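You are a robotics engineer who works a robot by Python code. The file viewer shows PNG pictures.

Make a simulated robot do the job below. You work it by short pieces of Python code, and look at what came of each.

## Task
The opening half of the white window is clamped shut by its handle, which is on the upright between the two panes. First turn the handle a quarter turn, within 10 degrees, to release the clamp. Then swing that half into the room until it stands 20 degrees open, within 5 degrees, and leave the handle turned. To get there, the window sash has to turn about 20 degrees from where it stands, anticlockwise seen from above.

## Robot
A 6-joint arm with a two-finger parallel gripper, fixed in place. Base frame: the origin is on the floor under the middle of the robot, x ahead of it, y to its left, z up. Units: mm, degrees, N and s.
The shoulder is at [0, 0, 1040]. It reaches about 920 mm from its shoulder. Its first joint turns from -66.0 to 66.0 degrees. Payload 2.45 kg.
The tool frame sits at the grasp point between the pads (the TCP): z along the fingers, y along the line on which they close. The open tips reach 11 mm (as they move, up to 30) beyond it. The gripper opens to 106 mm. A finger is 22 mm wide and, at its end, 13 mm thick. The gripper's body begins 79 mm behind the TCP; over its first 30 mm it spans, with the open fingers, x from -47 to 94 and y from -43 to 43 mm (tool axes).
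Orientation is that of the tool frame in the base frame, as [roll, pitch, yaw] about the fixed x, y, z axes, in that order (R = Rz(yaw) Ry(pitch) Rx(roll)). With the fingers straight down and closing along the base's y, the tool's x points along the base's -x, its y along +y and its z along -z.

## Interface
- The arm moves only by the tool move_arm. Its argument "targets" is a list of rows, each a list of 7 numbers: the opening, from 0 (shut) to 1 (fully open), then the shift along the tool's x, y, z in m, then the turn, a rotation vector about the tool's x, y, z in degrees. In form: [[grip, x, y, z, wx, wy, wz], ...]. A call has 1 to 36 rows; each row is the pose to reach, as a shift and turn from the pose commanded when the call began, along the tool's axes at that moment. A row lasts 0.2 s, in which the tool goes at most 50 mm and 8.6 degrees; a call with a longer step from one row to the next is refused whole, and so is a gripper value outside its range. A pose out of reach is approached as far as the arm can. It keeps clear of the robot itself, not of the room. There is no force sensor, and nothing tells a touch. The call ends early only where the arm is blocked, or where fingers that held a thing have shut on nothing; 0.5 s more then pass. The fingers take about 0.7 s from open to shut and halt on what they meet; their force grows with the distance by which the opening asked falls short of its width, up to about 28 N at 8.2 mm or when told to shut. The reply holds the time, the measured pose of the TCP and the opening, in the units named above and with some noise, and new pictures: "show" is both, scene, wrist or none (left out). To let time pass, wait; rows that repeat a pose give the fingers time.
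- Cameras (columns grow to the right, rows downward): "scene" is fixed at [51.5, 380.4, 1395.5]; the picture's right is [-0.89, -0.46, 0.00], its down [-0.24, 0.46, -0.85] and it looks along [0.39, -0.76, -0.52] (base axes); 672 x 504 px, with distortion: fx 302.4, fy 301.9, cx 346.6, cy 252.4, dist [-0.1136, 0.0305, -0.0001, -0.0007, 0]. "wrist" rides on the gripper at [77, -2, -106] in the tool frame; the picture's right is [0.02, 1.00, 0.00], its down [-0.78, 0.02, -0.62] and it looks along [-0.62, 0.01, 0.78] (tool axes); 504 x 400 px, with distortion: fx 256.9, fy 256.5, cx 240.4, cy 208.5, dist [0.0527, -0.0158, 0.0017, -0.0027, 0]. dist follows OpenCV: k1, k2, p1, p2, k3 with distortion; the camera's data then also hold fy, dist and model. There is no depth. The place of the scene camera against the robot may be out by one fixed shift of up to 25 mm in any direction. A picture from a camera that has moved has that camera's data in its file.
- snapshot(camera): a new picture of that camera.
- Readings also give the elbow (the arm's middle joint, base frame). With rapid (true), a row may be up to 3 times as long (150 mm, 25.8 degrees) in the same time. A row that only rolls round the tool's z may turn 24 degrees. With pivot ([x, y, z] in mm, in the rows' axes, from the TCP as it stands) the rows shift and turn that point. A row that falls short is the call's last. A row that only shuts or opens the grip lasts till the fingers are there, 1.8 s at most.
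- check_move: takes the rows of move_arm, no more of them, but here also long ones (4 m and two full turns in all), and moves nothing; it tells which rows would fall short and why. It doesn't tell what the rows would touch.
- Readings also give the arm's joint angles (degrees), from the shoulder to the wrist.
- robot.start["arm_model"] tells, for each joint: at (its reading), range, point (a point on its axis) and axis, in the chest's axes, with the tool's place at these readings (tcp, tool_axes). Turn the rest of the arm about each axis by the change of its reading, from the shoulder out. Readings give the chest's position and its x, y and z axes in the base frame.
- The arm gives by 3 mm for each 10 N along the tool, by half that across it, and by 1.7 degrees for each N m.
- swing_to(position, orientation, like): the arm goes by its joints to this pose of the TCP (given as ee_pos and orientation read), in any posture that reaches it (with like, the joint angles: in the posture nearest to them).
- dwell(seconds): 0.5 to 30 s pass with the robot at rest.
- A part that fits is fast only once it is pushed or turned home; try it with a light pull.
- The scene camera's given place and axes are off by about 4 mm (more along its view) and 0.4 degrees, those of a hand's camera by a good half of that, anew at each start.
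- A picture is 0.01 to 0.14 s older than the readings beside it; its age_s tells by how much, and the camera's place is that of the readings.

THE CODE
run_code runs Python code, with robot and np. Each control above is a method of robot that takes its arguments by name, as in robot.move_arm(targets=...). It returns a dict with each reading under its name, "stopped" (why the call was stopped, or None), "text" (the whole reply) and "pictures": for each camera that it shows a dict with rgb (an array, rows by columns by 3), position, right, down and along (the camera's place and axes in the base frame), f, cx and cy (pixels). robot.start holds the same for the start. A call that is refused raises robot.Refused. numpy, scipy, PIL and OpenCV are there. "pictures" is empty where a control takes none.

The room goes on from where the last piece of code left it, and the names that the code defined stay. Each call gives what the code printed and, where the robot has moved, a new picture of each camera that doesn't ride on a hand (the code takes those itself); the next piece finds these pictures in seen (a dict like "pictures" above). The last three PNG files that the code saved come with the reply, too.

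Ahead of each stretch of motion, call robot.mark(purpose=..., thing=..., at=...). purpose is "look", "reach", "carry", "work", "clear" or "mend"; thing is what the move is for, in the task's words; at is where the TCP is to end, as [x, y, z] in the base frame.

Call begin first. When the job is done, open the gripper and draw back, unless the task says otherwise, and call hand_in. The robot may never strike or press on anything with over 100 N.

Request:
begin()

```text
The code runs in /workdir/runs/start0.
time: 0.0
ee_pos: [373.9, -7.2, 1138.2]
orientation: [-180.0, 0.0, 180.0]
opening: 106.1
joint angles: [1.2, -2.6, 0.0, 87.6, 0.0, 90.0, -1.2]
elbow: [-14.4, -0.6, 1350.1]
chest position: [0.4, 0.3, 1039.3]
chest axes: [[1.0, 0.0, 0.0], [0.0, 1.0, 0.0], [0.0, 0.0, 1.0]]
at 0 s; pictures: scene
```

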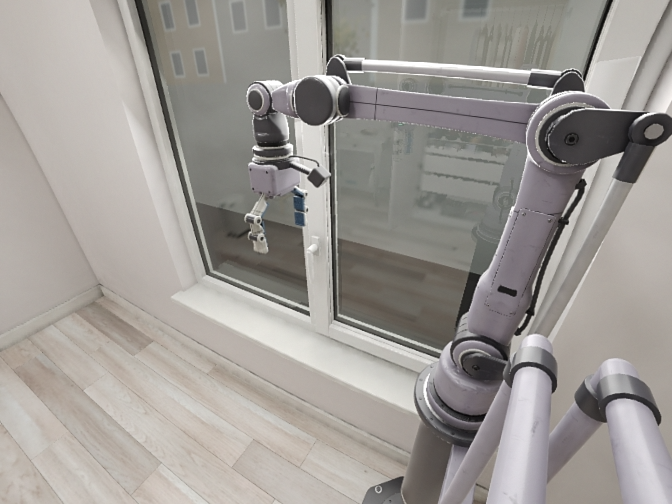

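```python
from PIL import Image
s=robot.start
for k,v in s.items():
    if k!='pictures': print(k,v)
for k,p in s['pictures'].items():
    print(k,{a:b for a,b in p.items() if a!='rgb'})
w=robot.snapshot(camera='wrist')
print(w['text'])
p=w['pictures']['wrist']; print({a:b for a,b in p.items() if a!='rgb'})
Image.fromarray(p['rgb']).resize((1008,800),Image.LANCZOS).save('w0.png')
sc=s['pictures']['scene']
Image.fromarray(sc['rgb']).resize((1344,1008),Image.LANCZOS).save('s0.png')
Image.fromarray(sc['rgb']).crop((270,200,370,350)).resize((800,1200),Image.BICUBIC).save('s0c.png')
```

```text
stopped None
text time: 0.0
ee_pos: [373.9, -7.2, 1138.2]
orientation: [-180.0, 0.0, 180.0]
opening: 106.1
joint angles: [1.2, -2.6, 0.0, 87.6, 0.0, 90.0, -1.2]
elbow: [-14.4, -0.6, 1350.1]
chest position: [0.4, 0.3, 1039.3]
chest axes: [[1.0, 0.0, 0.0], [0.0, 1.0, 0.0], [0.0, 0.0, 1.0]]
time 0.0
ee_pos [373.9, -7.2, 1138.2]
orientation [-180.0, 0.0, 180.0]
opening 106.1
joint angles [1.2, -2.6, 0.0, 87.6, 0.0, 90.0, -1.2]
elbow [-14.4, -0.6, 1350.1]
chest position [0.4, 0.3, 1039.3]
chest axes [[1.0, 0.0, 0.0], [0.0, 1.0, 0.0], [0.0, 0.0, 1.0]]
arm_model {'at': [1.24, -2.65, 0.0, 87.61, 0.04, 89.96, -1.25], 'range': [[-64.0, 64.0], [-52.0, 84.0], [0.0, 0.0], [28.0, 167.0], [-164.0, 164.0], [-115.0, 115.0], [-172.0, 172.0]], 'point': [[0.0, 0.0, -115.0], [0.0, 0.0, 0.0], [-4.3, 0.1, 93.5], [-14.4, 0.3, 311.7], [273.3, -5.9, 323.7], [373.2, -8.1, 323.7], [373.3, -8.0, 259.7]], 'axis': [[0.0, 0.0, -1.0], [0.0, 0.0, 0.0], [0.0, 0.0, 0.0], [0.0, 0.0, 0.0], [0.9998, -0.0216, 0.0], [0.0216, 0.9998, 0.0006], [0.0007, 0.0006, -1.0]], 'slides': [False, False, False, False, False, False, False], 'tcp': [373.4, -7.9, 97.7], 'tool_axes': [[-1.0, -0.0002, -0.0007], [-0.0002, 1.0, 0.0006], [0.0007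, 0.0006, -1.0]]}
scene {'position': array([  51.5,  380.4, 1395.5]), 'right': array([-0.8881, -0.4597,  0.    ]), 'down': array([-0.2402,  0.4641, -0.8526]), 'along': array([ 0.3919, -0.7572, -0.5225]), 'f': 302.4, 'cx': 346.6, 'cy': 252.4, 'fy': 301.9, 'dist': array([-1.136e-01,  3.050e-02, -1.000e-04, -7.000e-04,  0.000e+00]), 'model': 'radial', 'age_s': 0.033}
wrist {'position': array([ 295.9,   -9.3, 1243.7]), 'right': array([-2.100e-02,  9.998e-01,  1.000e-04]), 'down': array([0.783 , 0.0164, 0.6218]), 'along': array([ 0.6216,  0.0132, -0.7831]), 'f': 256.9, 'cx': 240.4, 'cy': 208.5, 'fy': 256.5, 'dist': array([ 0.0527, -0.0158,  0.0017, -0.0027,  0.    ]), 'model': 'radial', 'age_s': 0.032}
taken
{'position': array([ 295.9,   -9.3, 1243.7]), 'right': array([-2.100e-02,  9.998e-01,  1.000e-04]), 'down': array([0.783 , 0.0164, 0.6218]), 'along': array([ 0.6216,  0.0132, -0.7831]), 'f': 256.9, 'cx': 240.4, 'cy': 208.5, 'fy': 256.5, 'dist': array([ 0.0527, -0.0158,  0.0017, -0.0027,  0.    ]), 'model': 'radial', 'age_s': 0.032}
at 0 s; pictures: w0.png, s0.png, s0c.png
```

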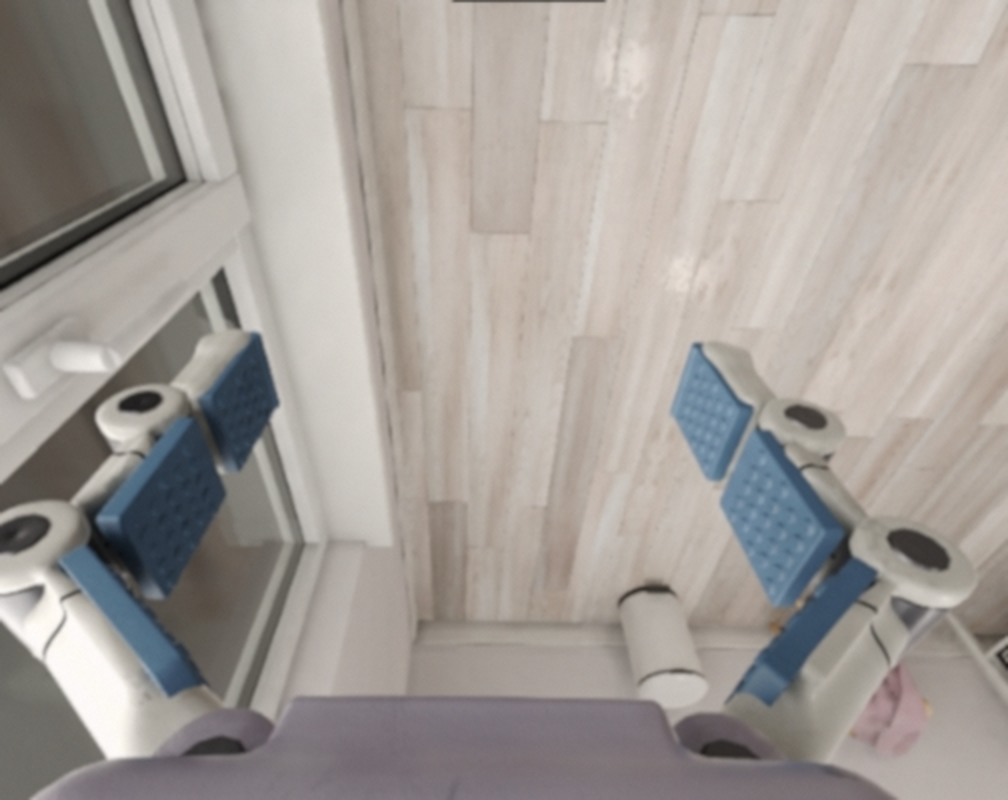

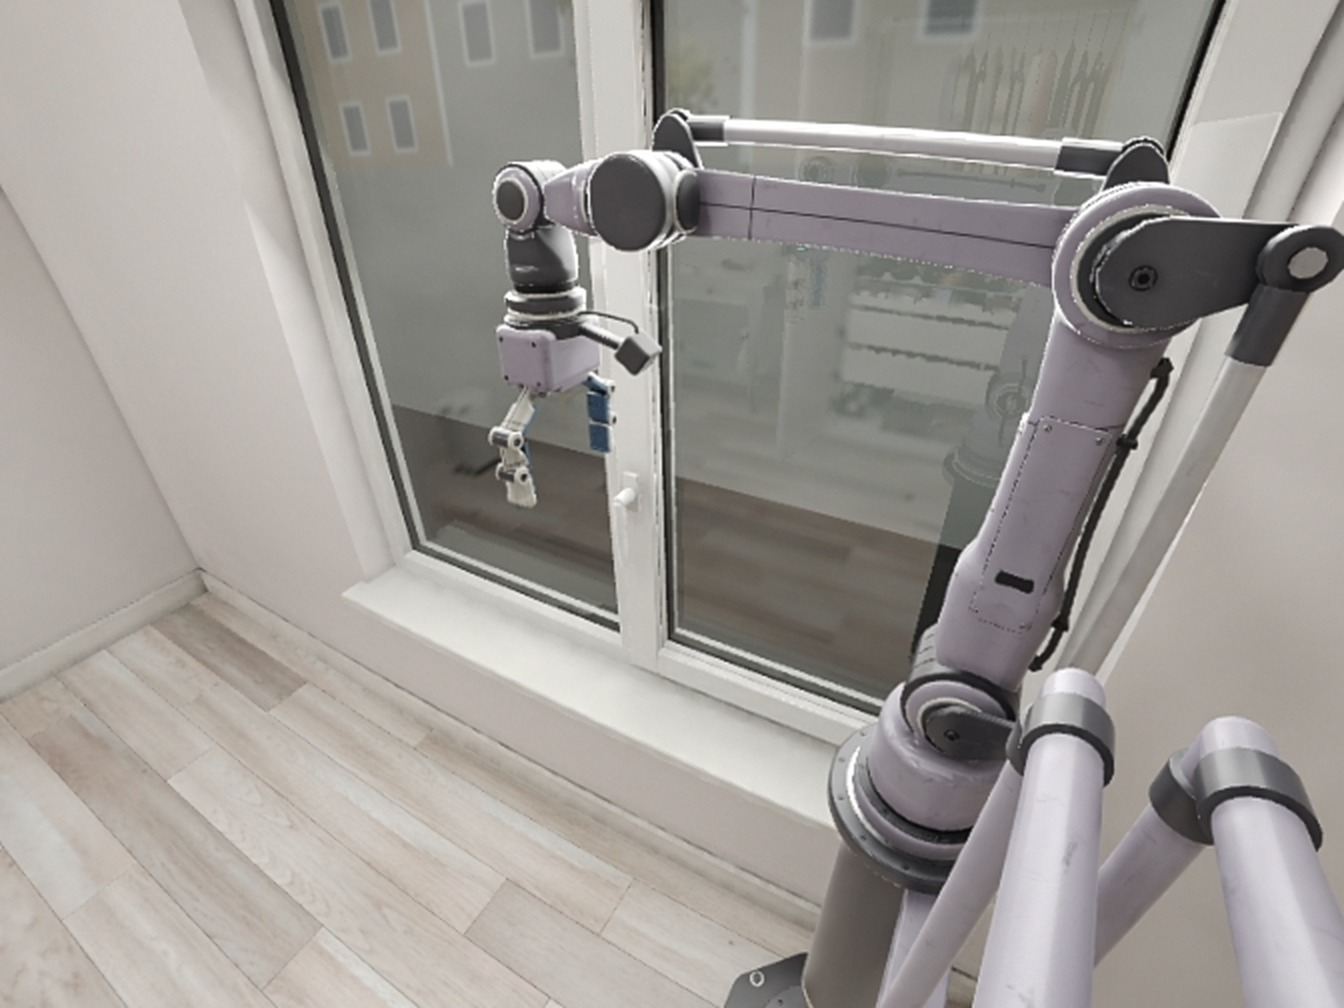

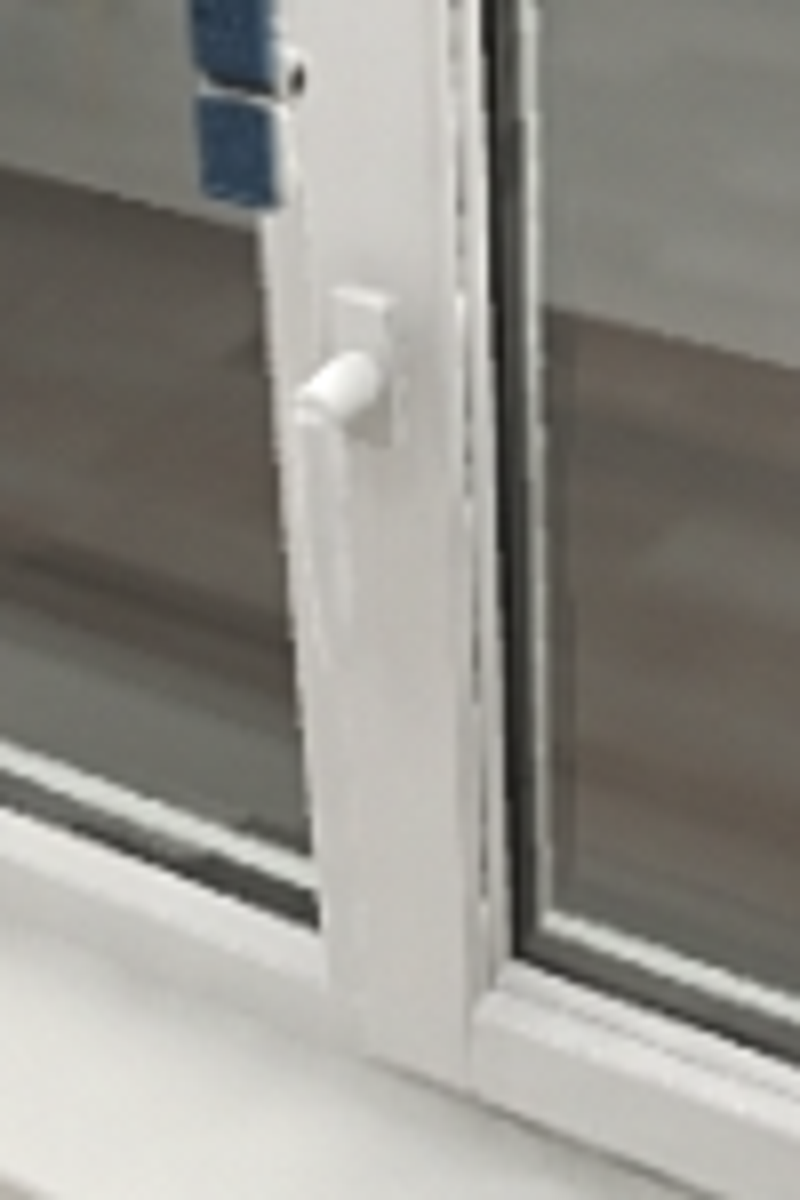

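```python
import cv2
from scipy.spatial.transform import Rotation as Rot
W0=p; S0=sc
def Kd(c): return np.array([[c['f'],0,c['cx']],[0,c['fy'],c['cy']],[0,0,1]]),np.array(c['dist'],float)
def ray(c,u,v):
    K,d=Kd(c)
    x=cv2.undistortPointsIter(np.array([[[u,v]]],float),K,d,None,None,(3,100,1e-9))[0,0]
    r=x[0]*np.array(c['right'])+x[1]*np.array(c['down'])+np.array(c['along'])
    return np.array(c['position'],float),r/np.linalg.norm(r)
def proj(c,P):
    K,d=Kd(c)
    P=np.atleast_2d(np.array(P,float))-c['position']
    Q=np.c_[P@c['right'],P@c['down'],P@c['along']]
    return cv2.projectPoints(Q,np.zeros(3),np.zeros(3),K,d)[0][:,0]
def tri(*rs):
    A=np.zeros((3,3));b=np.zeros(3)
    for o,r in rs:
        M=np.eye(3)-np.outer(r,r);A+=M;b+=M@o
    P=np.linalg.solve(A,b)
    return P,[float(np.linalg.norm(np.cross(P-o,r))) for o,r in rs]
def onplane(c,u,v,n,d):
    o,r=ray(c,u,v);n=np.array(n,float)
    return o+r*(d-o@n)/(r@n)
from PIL import ImageDraw
def crop(c,box,k,name,stretch=None,pts=None,grid=10):
    a=c['rgb']
    im=Image.fromarray(a).crop(box)
    im=im.resize((im.width*k,im.height*k),Image.BICUBIC)
    if stretch:
        b=np.array(im).astype(float);b=np.clip((b-stretch[0])/(stretch[1]-stretch[0]),0,1)*255
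        im=Image.fromarray(b.astype(np.uint8))
    d=ImageDraw.Draw(im)
    for u in range((box[0]//grid+1)*grid,box[2],grid):
        x=(u-box[0]+.5)*k;d.line([x,0,x,8],fill=(255,0,0));d.text((x-8,10),str(u),fill=(255,0,0))
    for v in range((box[1]//grid+1)*grid,box[3],grid):
        y=(v-box[1]+.5)*k;d.line([0,y,8,y],fill=(255,0,0));d.text((10,y-5),str(v),fill=(255,0,0))
    if pts is not None:
        for u,v in pts:
            x=(u-box[0]+.5)*k;y=(v-box[1]+.5)*k
            d.ellipse([x-1.5,y-1.5,x+1.5,y+1.5],fill=(0,200,0))
    im.save(name)
crop(W0,(0,140,90,230),10,'a.png',(90,230))
crop(S0,(290,220,345,300),12,'b.png',(150,240))
crop(S0,(500,0,672,200),5,'c.png')
```

```text
at 0 s; pictures: a.png, b.png, c.png
```

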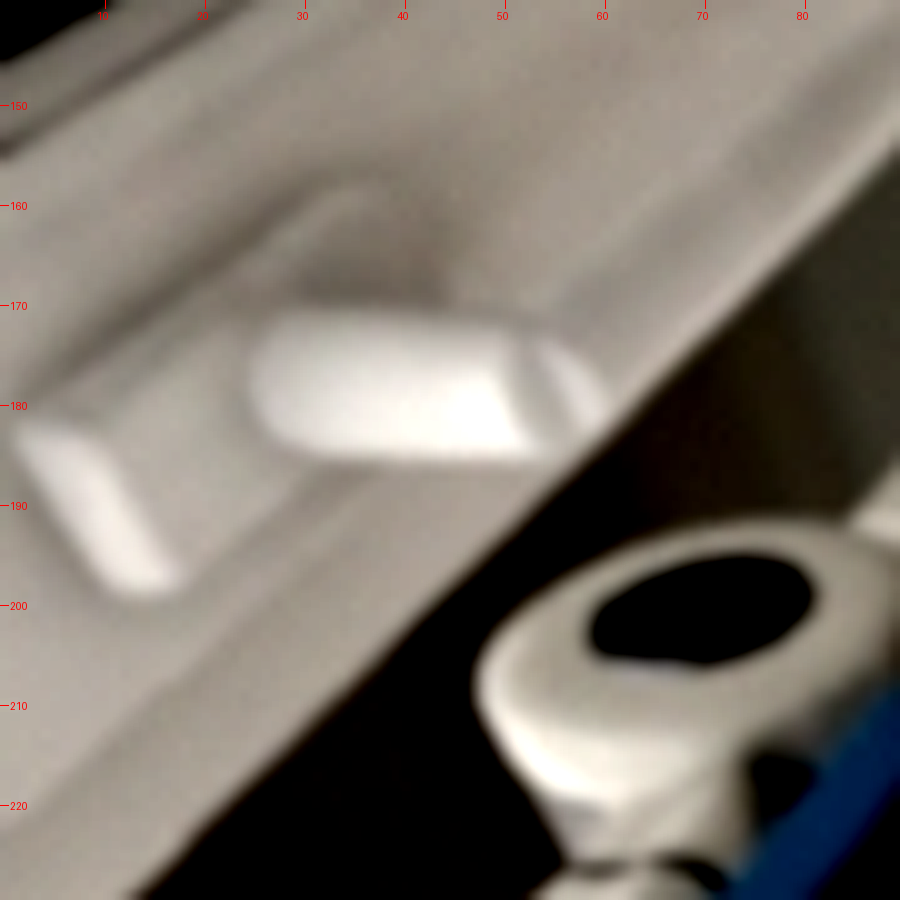

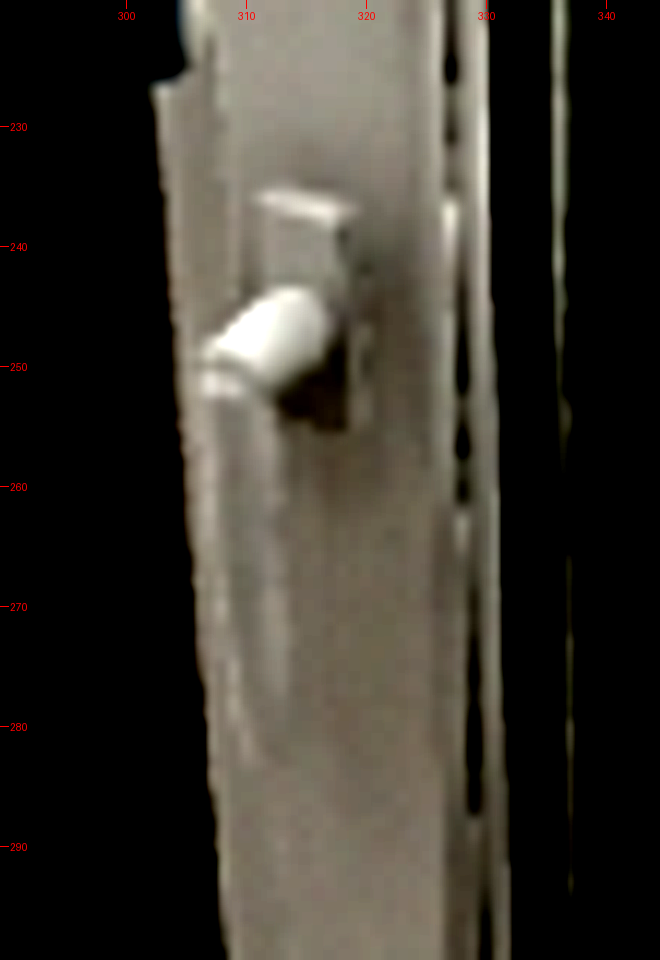

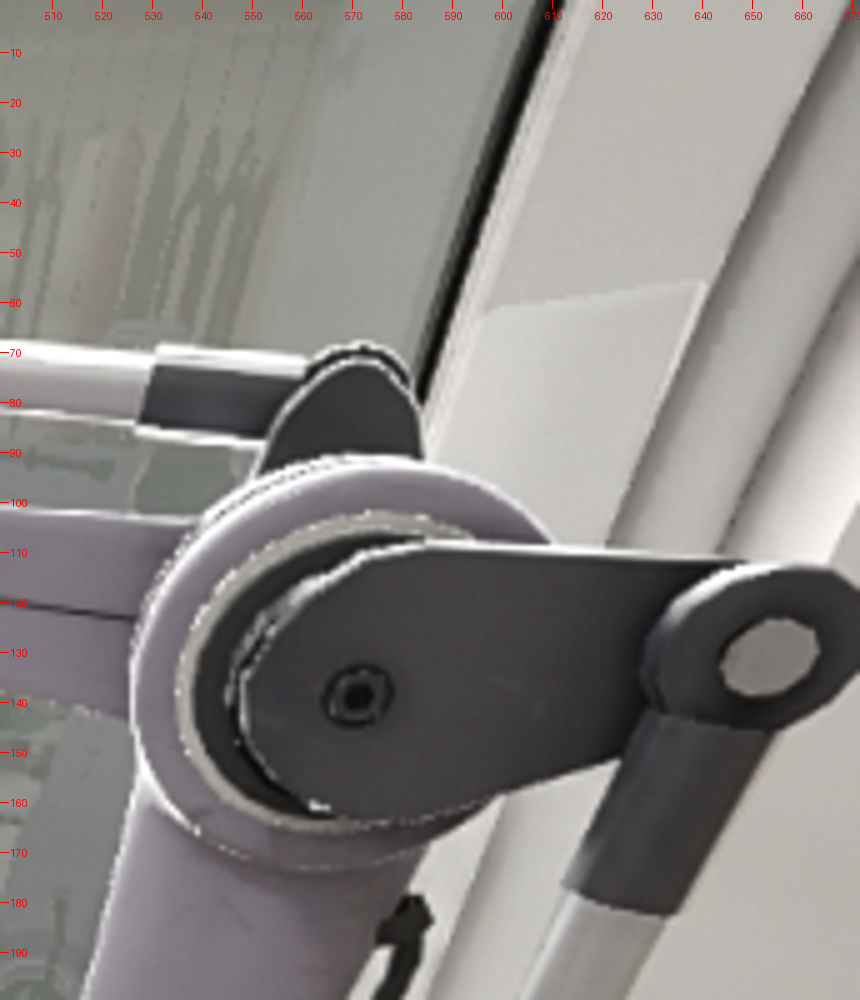

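```python
np.set_printoptions(precision=2,suppress=True)
for n,a,b in [('plate top',(314.8,236.2),(9.5,190.5)),('lever top',(308.7,251.2),(57,178)),('near pane corner',(333.7,319.3),(93,90)),('far pane far corner',(205.5,274),(151.5,271)),('sill far corner',(171,297),(196,273)),('sash stile bottom',(328,335),(120,87))]:
    print(n,tri(ray(S0,*a),ray(W0,*b)))
crop(W0,(60,0,220,140),7,'a.png')
crop(S0,(290,295,440,400),8,'b.png')
crop(S0,(160,250,240,320),12,'c.png')
```

```text
plate top (array([ 509.91, -307.99,  950.85]), [7.54326027649665, 7.543260276496536])
lever top (array([ 509.  , -266.58,  918.23]), [6.354588197515314, 6.354588197515494])
near pane corner (array([ 475.59, -348.37,  582.04]), [7.438572809252121, 7.43857280925209])
far pane far corner (array([1282.38, -398.6 ,  486.57]), [6.091106036546457, 6.091106036546997])
sill far corner (array([1318.93, -201.03,  463.56]), [1.9956301136492014, 1.9956301136493075])
sash stile bottom (array([ 477.34, -303.69,  537.12]), [6.547476801623053, 6.547476801622947])
at 0 s; pictures: a.png, b.png, c.png
```

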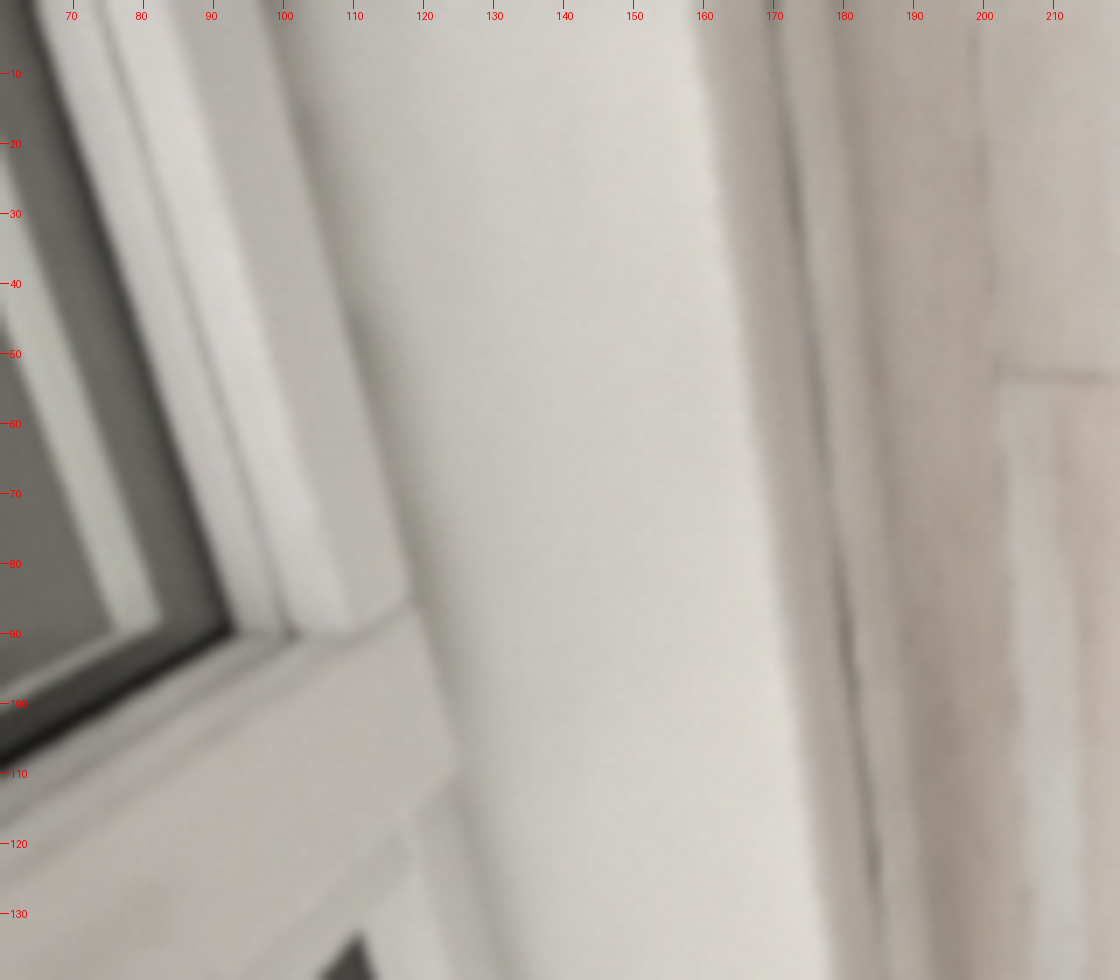

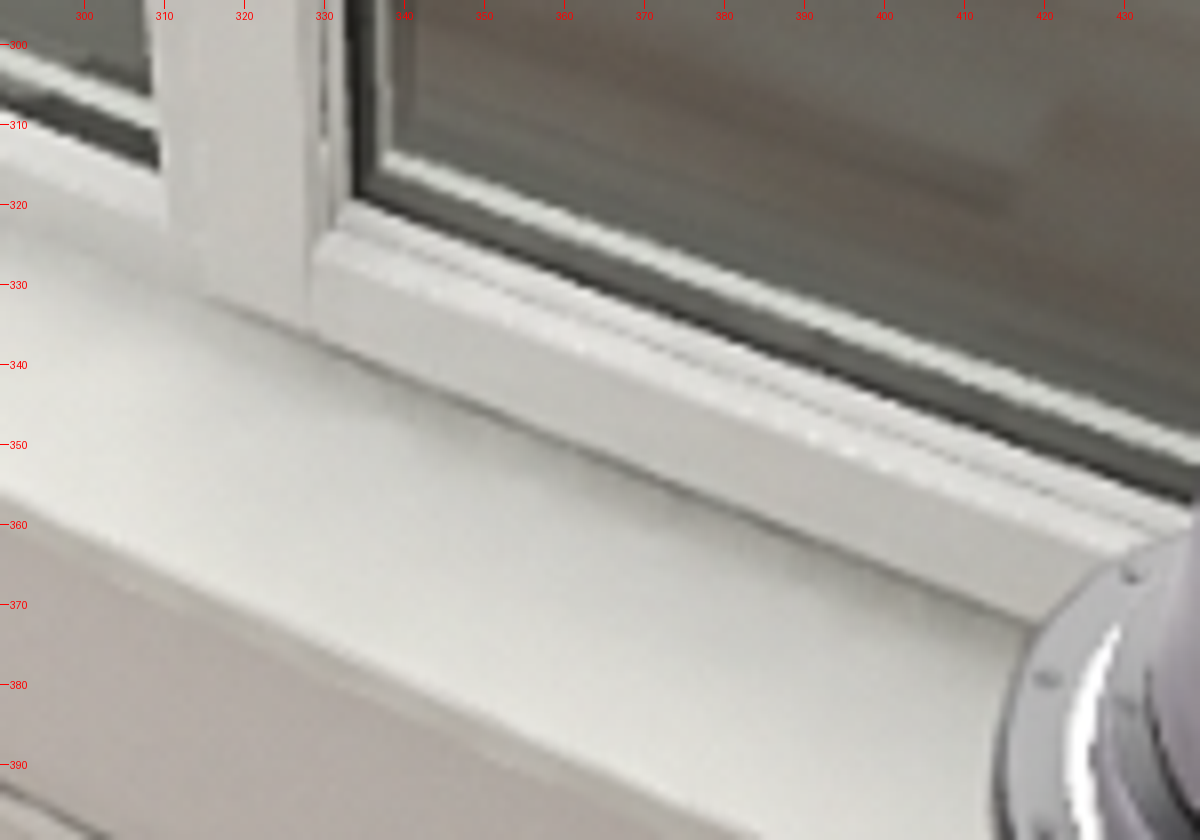

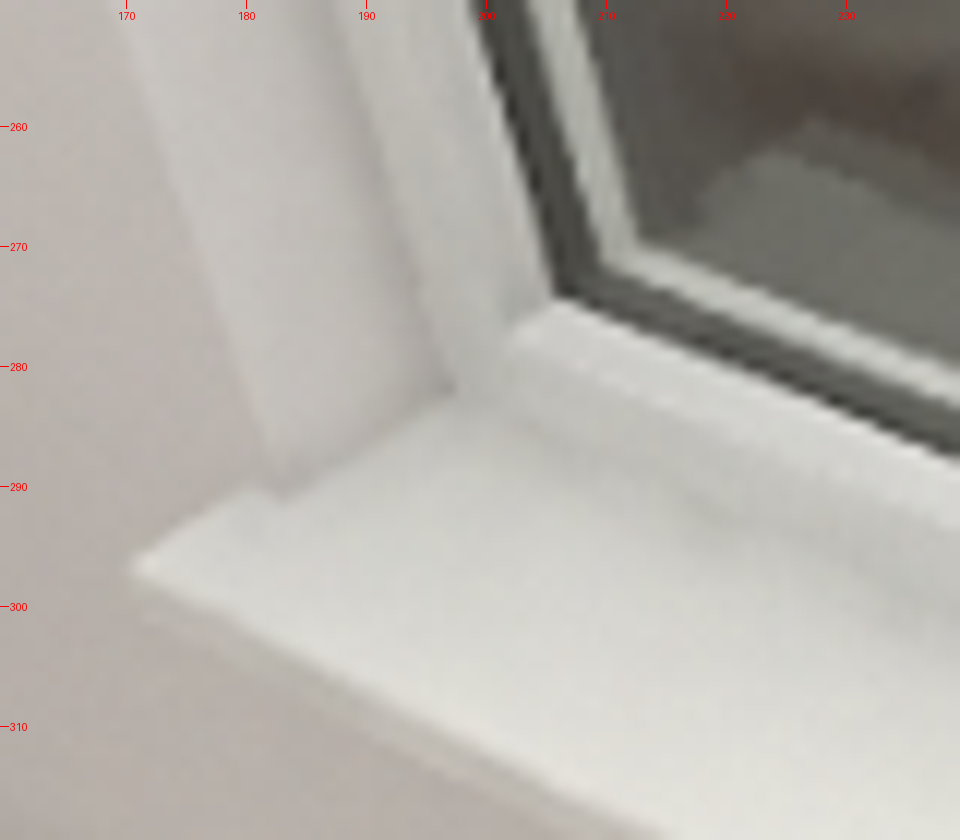

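```python
from scipy.ndimage import map_coordinates, gaussian_filter
def edge(c,p0,p1,sign,w=3,n=40):
    g=c['rgb'].astype(float).mean(2)
    p0=np.array(p0,float);p1=np.array(p1,float);t=(p1-p0)/np.linalg.norm(p1-p0);nn=np.array([-t[1],t[0]])
    out=[]
    for s in np.linspace(0,1,n):
        q=p0+(p1-p0)*s;o=np.arange(-w,w+.01,.1)
        v=np.mean([map_coordinates(g,[q[1]+o*nn[1]+k*t[1],q[0]+o*nn[0]+k*t[0]],order=3,mode='nearest') for k in(-1,0,1)],0)
        d=np.gradient(gaussian_filter(v,4))
        i=np.argmax(d*sign if sign else abs(d));out.append(q+o[i]*nn)
    return np.array(out)
def hdir(c,pts,z):
    P=np.array([onplane(c,u,v,[0,0,1],z) for u,v in pts])
    a=np.polyfit(P[:,0],P[:,1],1);return np.degrees(np.arctan(a[0])),a[1],np.std(P[:,1]-np.polyval(a,P[:,0])),P[0],P[-1]
print(hdir(S0,edge(S0,(336,320),(436,357),1),582))
print(hdir(S0,edge(S0,(208,275),(307,315),1),550))
print(hdir(S0,edge(S0,(176,300),(410,412),-1),520))
print(hdir(W0,edge(W0,(65,2),(92,87),0),582))
print(hdir(W0,edge(W0,(158,2),(195,268),0),520))
print(hdir(W0,edge(W0,(139,210),(150,268),0),550))
# robot points
for n,P in [('elbow',(-14.4,-0.6,1350.1)),('wrist',(373.6,-7.8,1363)),('tcp',(373.9,-7.2,1138.2)),('tipL',(373.9,-7.2+53,1127)),('tipR',(373.9,-7.2-53,1127)),('cam',(295.9,-9.3,1243.7))]:
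    print(n,proj(S0,P))
pts=np.vstack([proj(S0,P) for P in [(373.9+a,-7.2+b,1127) for a in(-11,11) for b in (-53,53,66)]+[(295.9,-9.3,1243.7)]])
crop(S0,(235,150,345,265),9,'a.png',pts=pts)
```

```text
(np.float64(-0.42095471072610147), np.float64(-338.883707070656), np.float64(0.3440223602911037), array([ 471.32, -342.73,  582.  ]), array([  88.55, -339.73,  582.  ]))
(np.float64(-0.3748648662070189), np.float64(-339.3271898579801), np.float64(0.48894406606652585), array([1187.48, -346.6 ,  550.  ]), array([ 605.12, -342.98,  550.  ]))
(np.float64(-0.46114233774440605), np.float64(-155.27081124197355), np.float64(0.6908889693986013), array([1205.69, -164.88,  520.  ]), array([ 110.26, -155.22,  520.  ]))
(np.float64(-0.2637913467875489), np.float64(-349.5095524884099), np.float64(0.12570295600294165), array([ 309.91, -350.75,  582.  ]), array([ 462.79, -351.63,  582.  ]))
(np.float64(-0.09878990811881637), np.float64(-183.61632100358443), np.float64(0.9077546949377853), array([ 303.88, -184.56,  520.  ]), array([1206.53, -185.42,  520.  ]))
(np.float64(-1.1538535302755295), np.float64(-338.99125462573625), np.float64(1.2597720267488932), array([ 862.31, -353.53,  550.  ]), array([1169.32, -361.16,  550.  ]))
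elbow [[574.54 133.19]]
wrist [[274.65  99.13]]
tcp [[287.86 231.82]]
tipL [[270.06 250.2 ]]
tipR [[304.51 225.82]]
cam [[322.37 182.15]]
at 0 s; pictures: a.png
```

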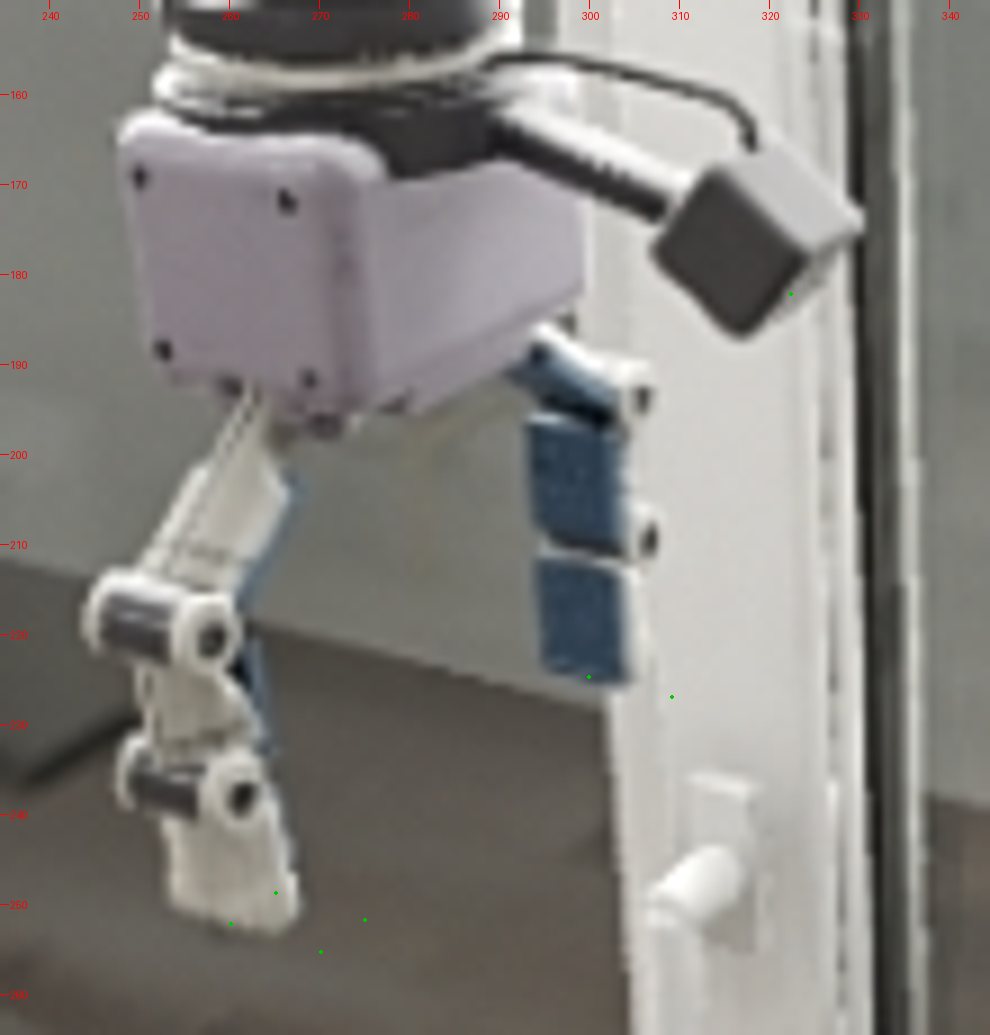

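```python
from scipy.optimize import least_squares
pairs=[((314.8,236.2),(9.5,190.5)),((308.7,251.2),(57,178)),((333.7,319),(93.3,90)),((205.6,274),(151.5,271)),((328.2,336),(118.5,85.5)),((337.3,315.2),(82.7,88.3))]
known=[((384.9,-60.2,1127),(294.7,223.8)),((362.9,-60.2,1127),(304,225.8)),((362.9,45.8,1127),(267.5,250.5))]
def sh(c,d):
    c=dict(c);c['position']=np.array(c['position'])+d;return c
def res(d):
    c=sh(S0,d);r=[]
    for a,b in pairs:
        P,_=tri(ray(c,*a),ray(W0,*b));r+=list(proj(c,P)[0]-a)+list(proj(W0,P)[0]-b)
    for P,a in known:r+=list(proj(c,P)[0]-a)
    return np.r_[r,d/15]
o=least_squares(res,np.zeros(3));print(o.x,o.fun)
dS=o.x;S=sh(S0,dS)
for a,b in pairs:print(tri(ray(S,*a),ray(W0,*b)))
for y in(-310,-320):
  for n,uv in [('glass',(611,0)),('stile in',(617,0)),('stile out',(667,2)),('stile out',(641,57)),('stile out',(621,107)),('frame',(670,55)),('frame',(644,107))]:
    print(y,n,onplane(S,*uv,[0,1,0],y))
print(onplane(S,311.5,283,[0,1,0],-265))
crop(S0,(480,150,672,380),5,'a.png',(100,230))
crop(S0,(560,0,672,130),8,'b.png',(100,230))
```

```text
[-14.12  -2.03   0.2 ] [ 0.36 -0.03  0.77  0.56 -0.04 -0.02 -0.12 -0.09  0.22 -0.05  0.3   0.28
  0.18  0.17  0.01  0.31  0.56 -0.08  0.69  0.73  0.19 -0.05  0.26  0.23
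 -1.06 -0.01 -1.36  0.2   0.42 -0.09 -0.94 -0.14  0.01]
(array([ 510.79, -320.65,  941.94]), [1.1042050599142905, 1.1042050599143303])
(array([ 505.92, -272.97,  913.57]), [0.14273152458053734, 0.14273152458060248])
(array([ 473.31, -357.61,  570.85]), [0.8409833508875676, 0.840983350887471])
(array([1252.24, -388.5 ,  503.98]), [1.3321589472855166, 1.3321589472854678])
(array([ 476.87, -320.18,  510.63]), [2.1728440435962204, 2.1728440435961924])
(array([ 469.39, -379.13,  574.51]), [0.713022548368435, 0.7130225483683554])
-310 glass [ -69.11 -310.   1511.17]
-310 stile in [ -76.69 -310.   1510.47]
-310 stile out [-136.26 -310.   1501.29]
-310 stile out [-136.57 -310.   1436.68]
-310 stile out [-137.91 -310.   1363.93]
-310 frame [-170.28 -310.   1438.11]
-310 frame [-169.45 -310.   1366.16]
-320 glass [ -70.66 -320.   1512.85]
-320 stile in [ -78.35 -320.   1512.13]
-320 stile out [-138.78 -320.   1502.83]
-320 stile out [-139.1  -320.   1437.27]
-320 stile out [-140.45 -320.   1363.47]
-320 frame [-173.29 -320.   1438.73]
-320 frame [-172.45 -320.   1365.73]
[ 498.75 -265.    798.79]
at 0 s; pictures: a.png, b.png
```

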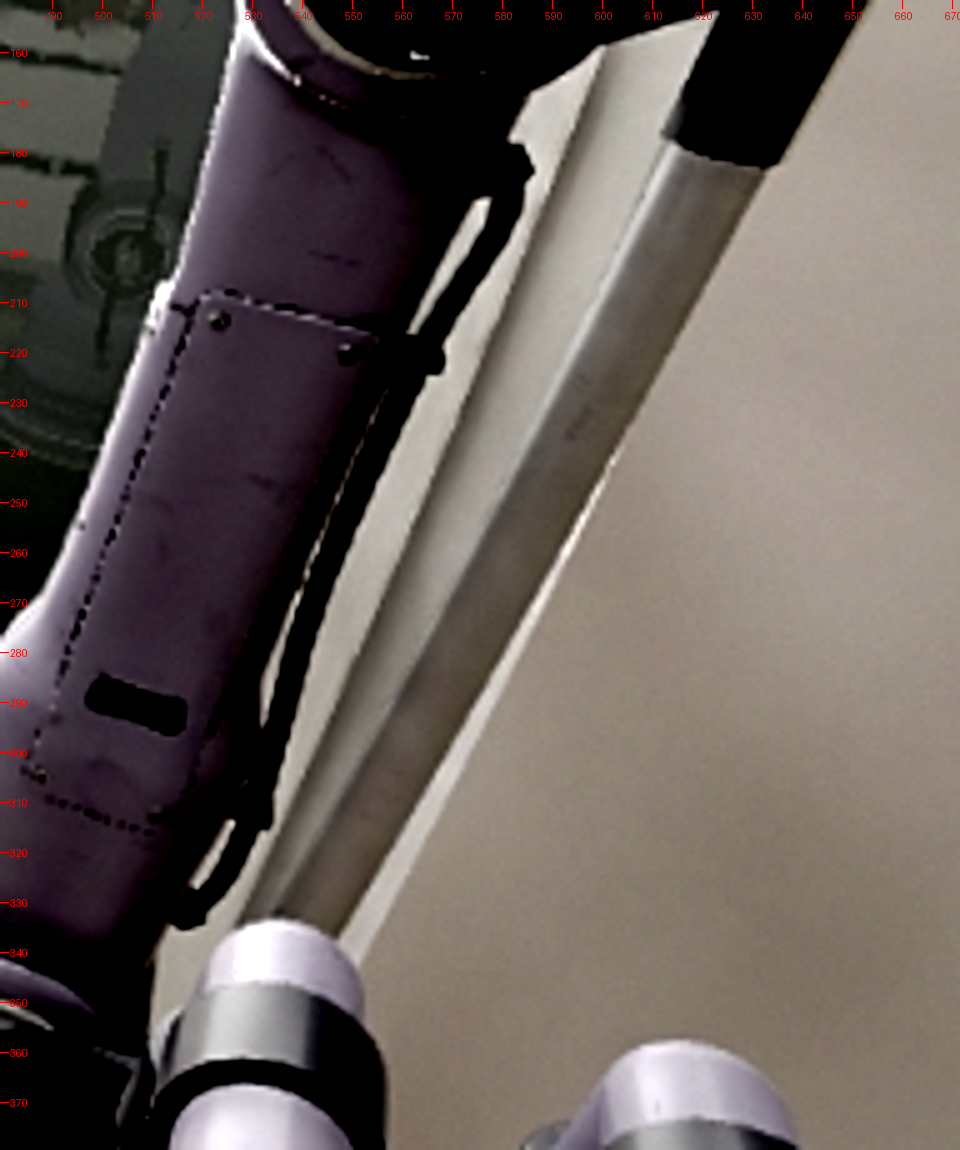

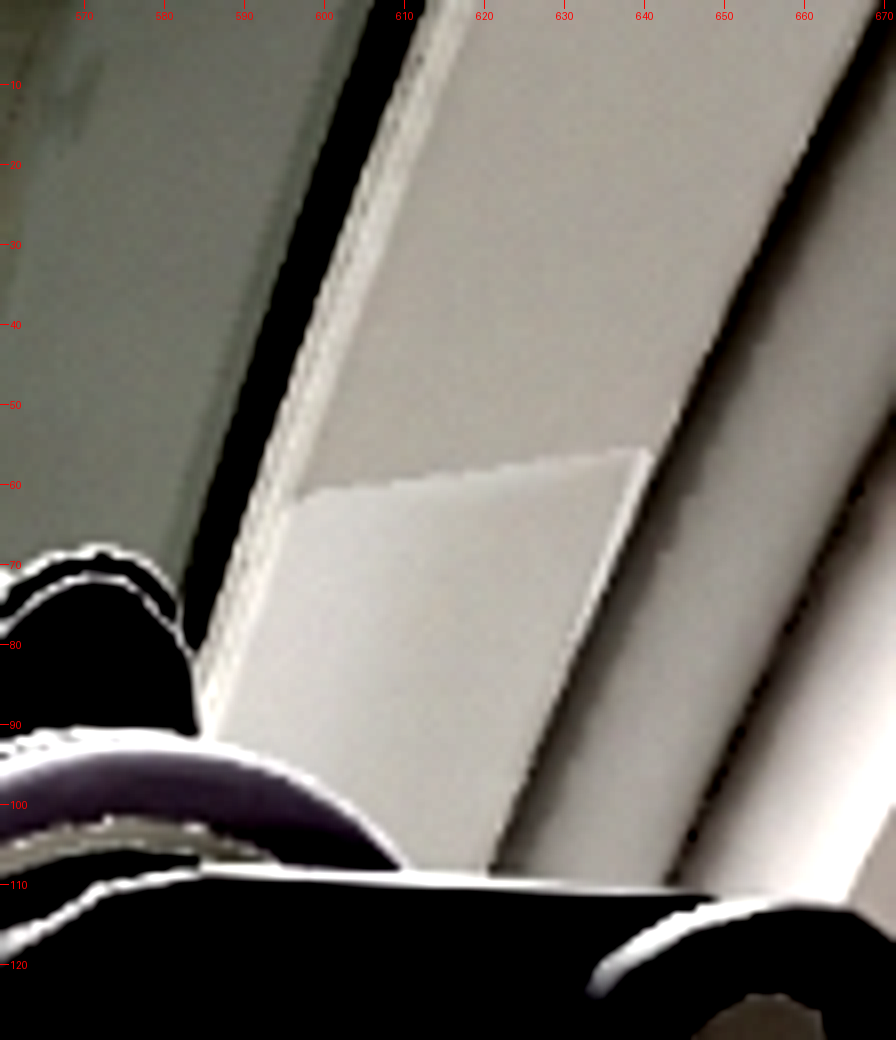

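```python
from scipy.spatial.transform import Slerp
def Rm(o): return Rot.from_euler('xyz',o,degrees=True).as_matrix()
def RV(v): return Rot.from_rotvec(np.array(v,float),degrees=True).as_matrix()
cmdP=np.array([373.8,-7.5,1137.8]);cmdR=Rm([-180,0,180])
def rows(poses):
    return [[float(g)]+list(map(float,cmdR.T@(np.array(P)-cmdP)/1000))+list(map(float,Rot.from_matrix(cmdR.T@R).as_rotvec(degrees=True))) for g,P,R in poses]
def ease(n,a=.25):
    t=(np.arange(n)+.5)/n;v=np.minimum(1,np.minimum(t,1-t)/a);return np.cumsum(v)/v.sum()
def line(P0,R0,P1,R1,g0,g1,n):
    sl=Slerp([0,1],Rot.from_matrix([R0,R1]))
    return [(g0+(g1-g0)*s,np.array(P0)+(np.array(P1)-P0)*s,sl(min(s,1)).as_matrix()) for s in ease(n)]
def go(poses,show='both'):
    global cmdP,cmdR,last
    r=robot.move_arm(targets=rows(poses),show=show);last=r
    print(r['text'])
    if r['stopped'] is None: cmdP=np.array(poses[-1][1],float);cmdR=poses[-1][2]
    else: print('STOPPED',r['stopped'])
    print('err',np.array(r['ee_pos'])-cmdP,Rot.from_matrix(Rm(r['orientation'])@cmdR.T).as_rotvec(degrees=True))
    return r
Rg=np.array([[0,0,-1],[1,0,0],[0,-1,0]],float).T
Ppre=np.array([507,-175,850.])
app=line(cmdP,cmdR,Ppre,Rg,1,.55,20)
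print(robot.check_move(targets=rows(app))['text'])
A=np.array([508,-265,908.]);Pg=np.array([508,-265,845.]);H=np.array([-142,-320,0.])
seq=app[3::4]+[(.5,Pg,Rg)]
for a in range(15,91,15):
    Q=RV([0,a,0]);seq.append((0,A+Q@(Pg-A),Q@Rg))
_,Pt,Rt=seq[-1];print(Pt,Rt)
for a in range(4,23,3):
    Q=RV([0,0,a]);seq.append((0,H+Q@(Pt-H),Q@Rt))
_,Pe,Re=seq[-1];seq.append((.5,Pe-Re[:,2]*90,Re))
print(robot.check_move(targets=rows(seq))['text'])
```

```text
every row is in reach
[ 445. -265.  908.] [[-1.  0.  0.]
 [ 0.  0. -1.]
 [-0. -1.  0.]]
would fall short: row 13, 14, 15, 16, 17, 18, 19, 20 (row 13: joint 3 at its end (1 is at the shoulder); short by 27.0 mm and 3.0 degrees; no clear posture reaches the last pose from here; it does with the tool turned by [28.0, 11.0, 0.0] degrees about the base axes)
at 0 s; pictures: scene
```

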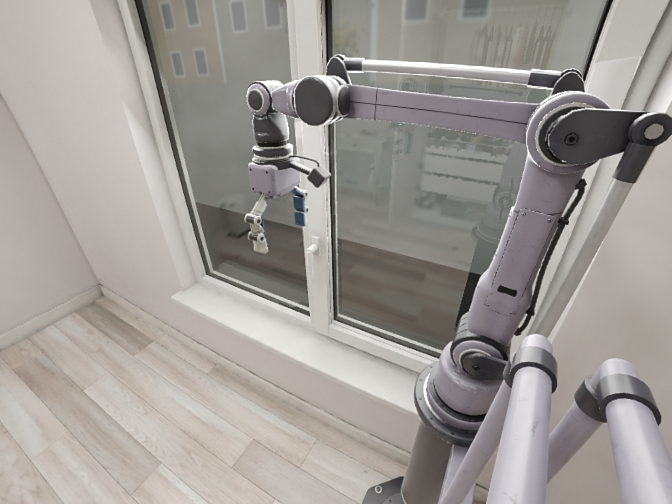

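```python
def ik(P,R):
    w=np.array(P)-R[:,2]*226-np.array([0,0,1040.])
    az=np.arctan2(w[1],w[0]);r=np.hypot(w[0],w[1])-100;z=w[2]
    L=np.hypot(r,z);a=np.arctan2(r,z)
    q2=a-np.arccos((312**2+L*L-288**2)/(2*312*L));q4=a+np.arccos((288**2+L*L-312**2)/(2*288*L))
    e=np.array([np.cos(az),np.sin(az),0]);q6=np.arccos(e@R[:,2])
    return np.degrees([-az,q2,q4,q6])
print(ik(cmdP,cmdR))
A=np.array([508,-275,908.])
def plan(d,ta,tb,depth=12,sw=20):
    R=RV([0,0,tb])@RV([ta,0,0])@Rg
    P=A+[0,0,-d]-R[:,2]*depth
    out=[]
    for a in np.linspace(0,90,7):
        Q=RV([0,a,0]);out.append((0,A+Q@(P-A),Q@R))
    _,Pt,Rt=out[-1]
    for a in np.linspace(0,sw,6)[1:]:
        Q=RV([0,0,a]);out.append((0,H+Q@(Pt-H),Q@Rt))
    return out
print(plan(50,20,10)[0][2][:,2],plan(50,20,10)[-1][2][:,2])
for d in(40,50,60,70):
  for ta in(10,15,20,25):
    for tb in(0,5,10,15):
        q=np.array([ik(P,R) for _,P,R in plan(d,ta,tb)])
        m=q.max(0)
        if m[2]<167.5 and m[3]<116: print(d,ta,tb,m,q[-1])
```

```text
[ 1.15 -2.55 87.59 90.  ]
[ 0.16 -0.93 -0.34] [-0.   -0.99 -0.16]
40 10 15 [  6.2   61.81 164.91 102.61] [-22.7   48.51 164.87 102.61]
40 15 5 [  5.38  64.57 166.64 107.91] [-22.92  57.37 166.64 107.91]
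40 15 10 [  5.93  61.49 164.28 107.53] [-22.57  53.6  164.28 107.53]
40 15 15 [  6.73  58.55 162.54 106.92] [-21.99  49.9  161.72 106.92]
40 20 0 [  5.77  69.74 165.24 112.11] [-22.11  61.99 165.24 112.11]
40 20 5 [  6.1   66.71 163.26 111.99] [-22.    58.44 163.26 111.99]
40 20 10 [  6.66  63.81 161.08 111.65] [-21.67  54.93 161.08 111.65]
40 20 15 [  7.46  61.04 159.89 111.1 ] [-21.14  51.49 158.73 111.1 ]
40 25 5 [  7.01  69.09 160.02 115.95] [-20.95  59.69 160.02 115.95]
40 25 10 [  7.58  66.35 158.02 115.64] [-20.65  56.43 158.02 115.64]
40 25 15 [  8.38  63.76 157.01 115.14] [-20.15  53.25 155.88 115.14]
50 10 15 [  6.2   63.63 166.54 102.67] [-22.77  48.   166.54 102.67]
50 15 10 [  5.93  61.13 166.   107.59] [-22.63  53.09 166.   107.59]
50 15 15 [  6.73  60.03 163.59 106.97] [-22.04  49.3  163.37 106.97]
50 20 0 [  5.77  68.73 167.05 112.16] [-22.16  61.54 167.05 112.16]
50 20 5 [  6.1   65.67 165.02 112.04] [-22.05  57.92 165.02 112.04]
50 20 10 [  6.66  62.72 162.78 111.69] [-21.71  54.33 162.78 111.69]
50 20 15 [  7.46  59.92 161.05 111.12] [-21.16  50.81 160.36 111.12]
50 25 5 [  7.01  67.92 161.77 115.97] [-20.97  59.08 161.77 115.97]
50 25 10 [  7.58  65.15 159.72 115.65] [-20.66  55.75 159.72 115.65]
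50 25 15 [  8.38  62.53 158.27 115.15] [-20.15  52.5  157.51 115.15]
60 15 15 [  6.73  61.84 165.03 107.02] [-22.09  48.75 165.03 107.02]
60 20 5 [  6.1   64.69 166.79 112.08] [-22.09  57.45 166.79 112.08]
60 20 10 [  6.66  61.7  164.49 111.73] [-21.75  53.78 164.49 111.73]
60 20 15 [  7.46  58.84 162.15 111.15] [-21.19  50.18 162.   111.15]
60 25 5 [  7.01  66.82 163.52 115.99] [-20.99  58.51 163.52 115.99]
60 25 10 [  7.58  64.02 161.41 115.67] [-20.68  55.12 161.41 115.67]
60 25 15 [  8.38  61.35 159.47 115.15] [-20.16  51.8  159.15 115.15]
70 15 15 [  6.73  63.66 166.7  107.07] [-22.14  48.24 166.7  107.07]
70 20 10 [  6.66  61.28 166.21 111.77] [-21.79  53.28 166.21 111.77]
70 20 15 [  7.46  60.19 163.66 111.18] [-21.22  49.59 163.66 111.18]
70 25 10 [  7.58  62.94 163.12 115.68] [-20.69  54.53 163.12 115.68]
70 25 15 [  8.38  60.23 160.79 115.15] [-20.16  51.13 160.79 115.15]
at 0 s; pictures: none, as the robot has not moved
```

```python
pl=plan(52,21,6)
_,Pg,Rg2=pl[0]
Ppre=Pg-Rg2[:,2]*85
app=line(cmdP,cmdR,Ppre,Rg2,1,.55,19)
c=robot.check_move(targets=rows(app+pl));print(c['text'],Ppre,Pg)
if 'every row' in c['text']:
    robot.mark(purpose='reach',thing='window handle',at=[float(v) for v in Pg])
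    r=go(app)
    W1=robot.snapshot(camera='wrist')['pictures']['wrist']
    crop(W1,(0,0,504,400),2,'a.png',grid=50)
```

```text
every row is in reach [ 498.53 -184.94  890.76] [ 506.83 -263.86  860.3 ]
time: 4.3
ee_pos: [498.5, -185.1, 889.3]
orientation: [-179.9, 68.9, 96.2]
opening: 59.2
joint angles: [-2.9, 52.6, 0.0, 153.6, -68.9, 87.0, 88.8]
elbow: [246.6, 13.6, 1232.8]
joints allow a turn about the tool's z of: [80.0, -260.0]
chest position: [0.4, 0.3, 1039.3]
chest axes: [[1.0, 0.0, 0.0], [0.0, 1.0, 0.0], [0.0, 0.0, 1.0]]
err [-0.03 -0.16 -1.46] [0.1  0.05 0.11]
at 4 s; pictures: scene, a.png
```

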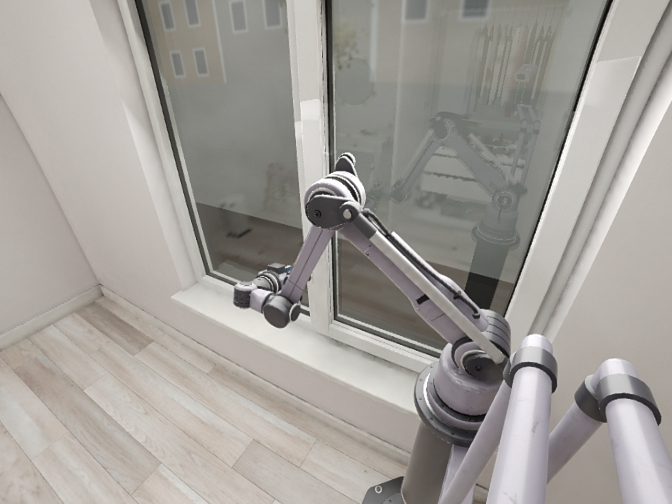

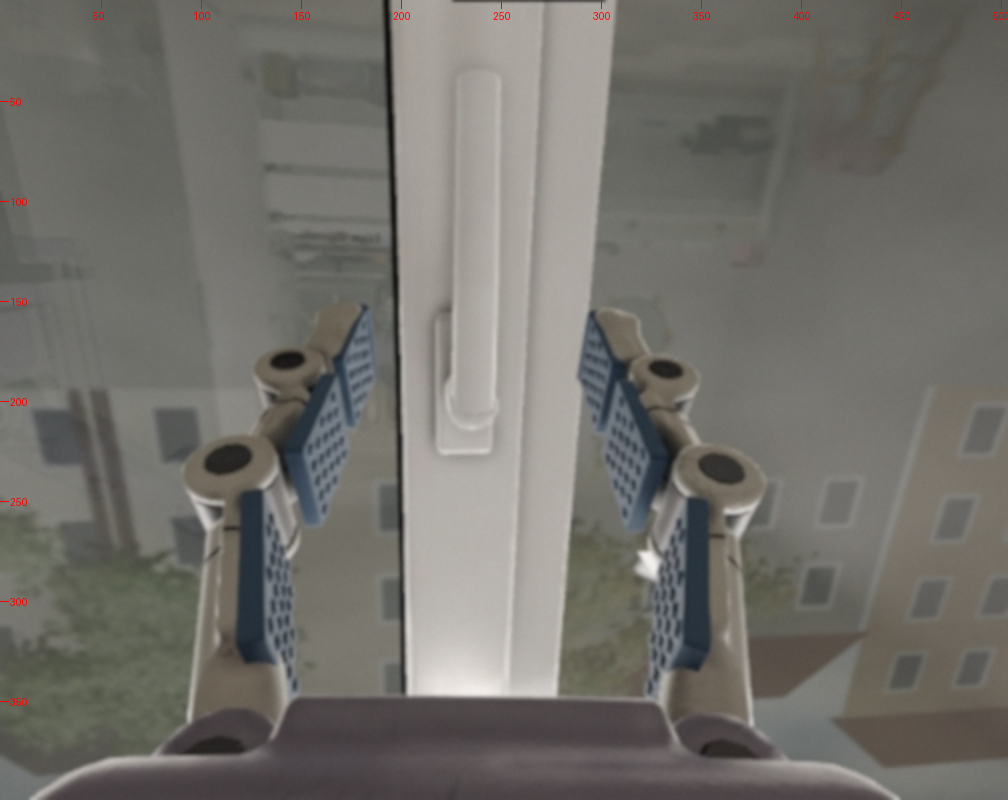

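```python
def snap(cam='wrist',n=6):
    cs=[robot.snapshot(camera=cam)['pictures'][cam] for _ in range(n)]
    c=dict(cs[-1]);c['rgb']=np.mean([x['rgb'] for x in cs],0).round().astype(np.uint8)
    for k in('position','right','down','along'):c[k]=np.mean([x[k] for x in cs],0)
    return c
W1=snap(n=4);S1=sh(seen['scene'],dS)
print({a:b for a,b in W1.items() if a!='rgb'})
crop(W1,(195,140,285,240),10,'a.png',(110,210))
crop(W1,(195,20,285,80),10,'b.png',(110,210))
crop(S1,(470,150,672,380),5,'c.png',(100,230))
```

```text
{'position': array([482.6, -60.3, 857.7]), 'right': array([ 0.99,  0.11, -0.02]), 'down': array([-0.01,  0.3 ,  0.95]), 'along': array([ 0.11, -0.95,  0.3 ]), 'f': 256.9, 'cx': 240.4, 'cy': 208.5, 'fy': 256.5, 'dist': array([ 0.05, -0.02,  0.  , -0.  ,  0.  ]), 'model': 'radial', 'age_s': 0.035}
at 4 s; pictures: a.png, b.png, c.png
```

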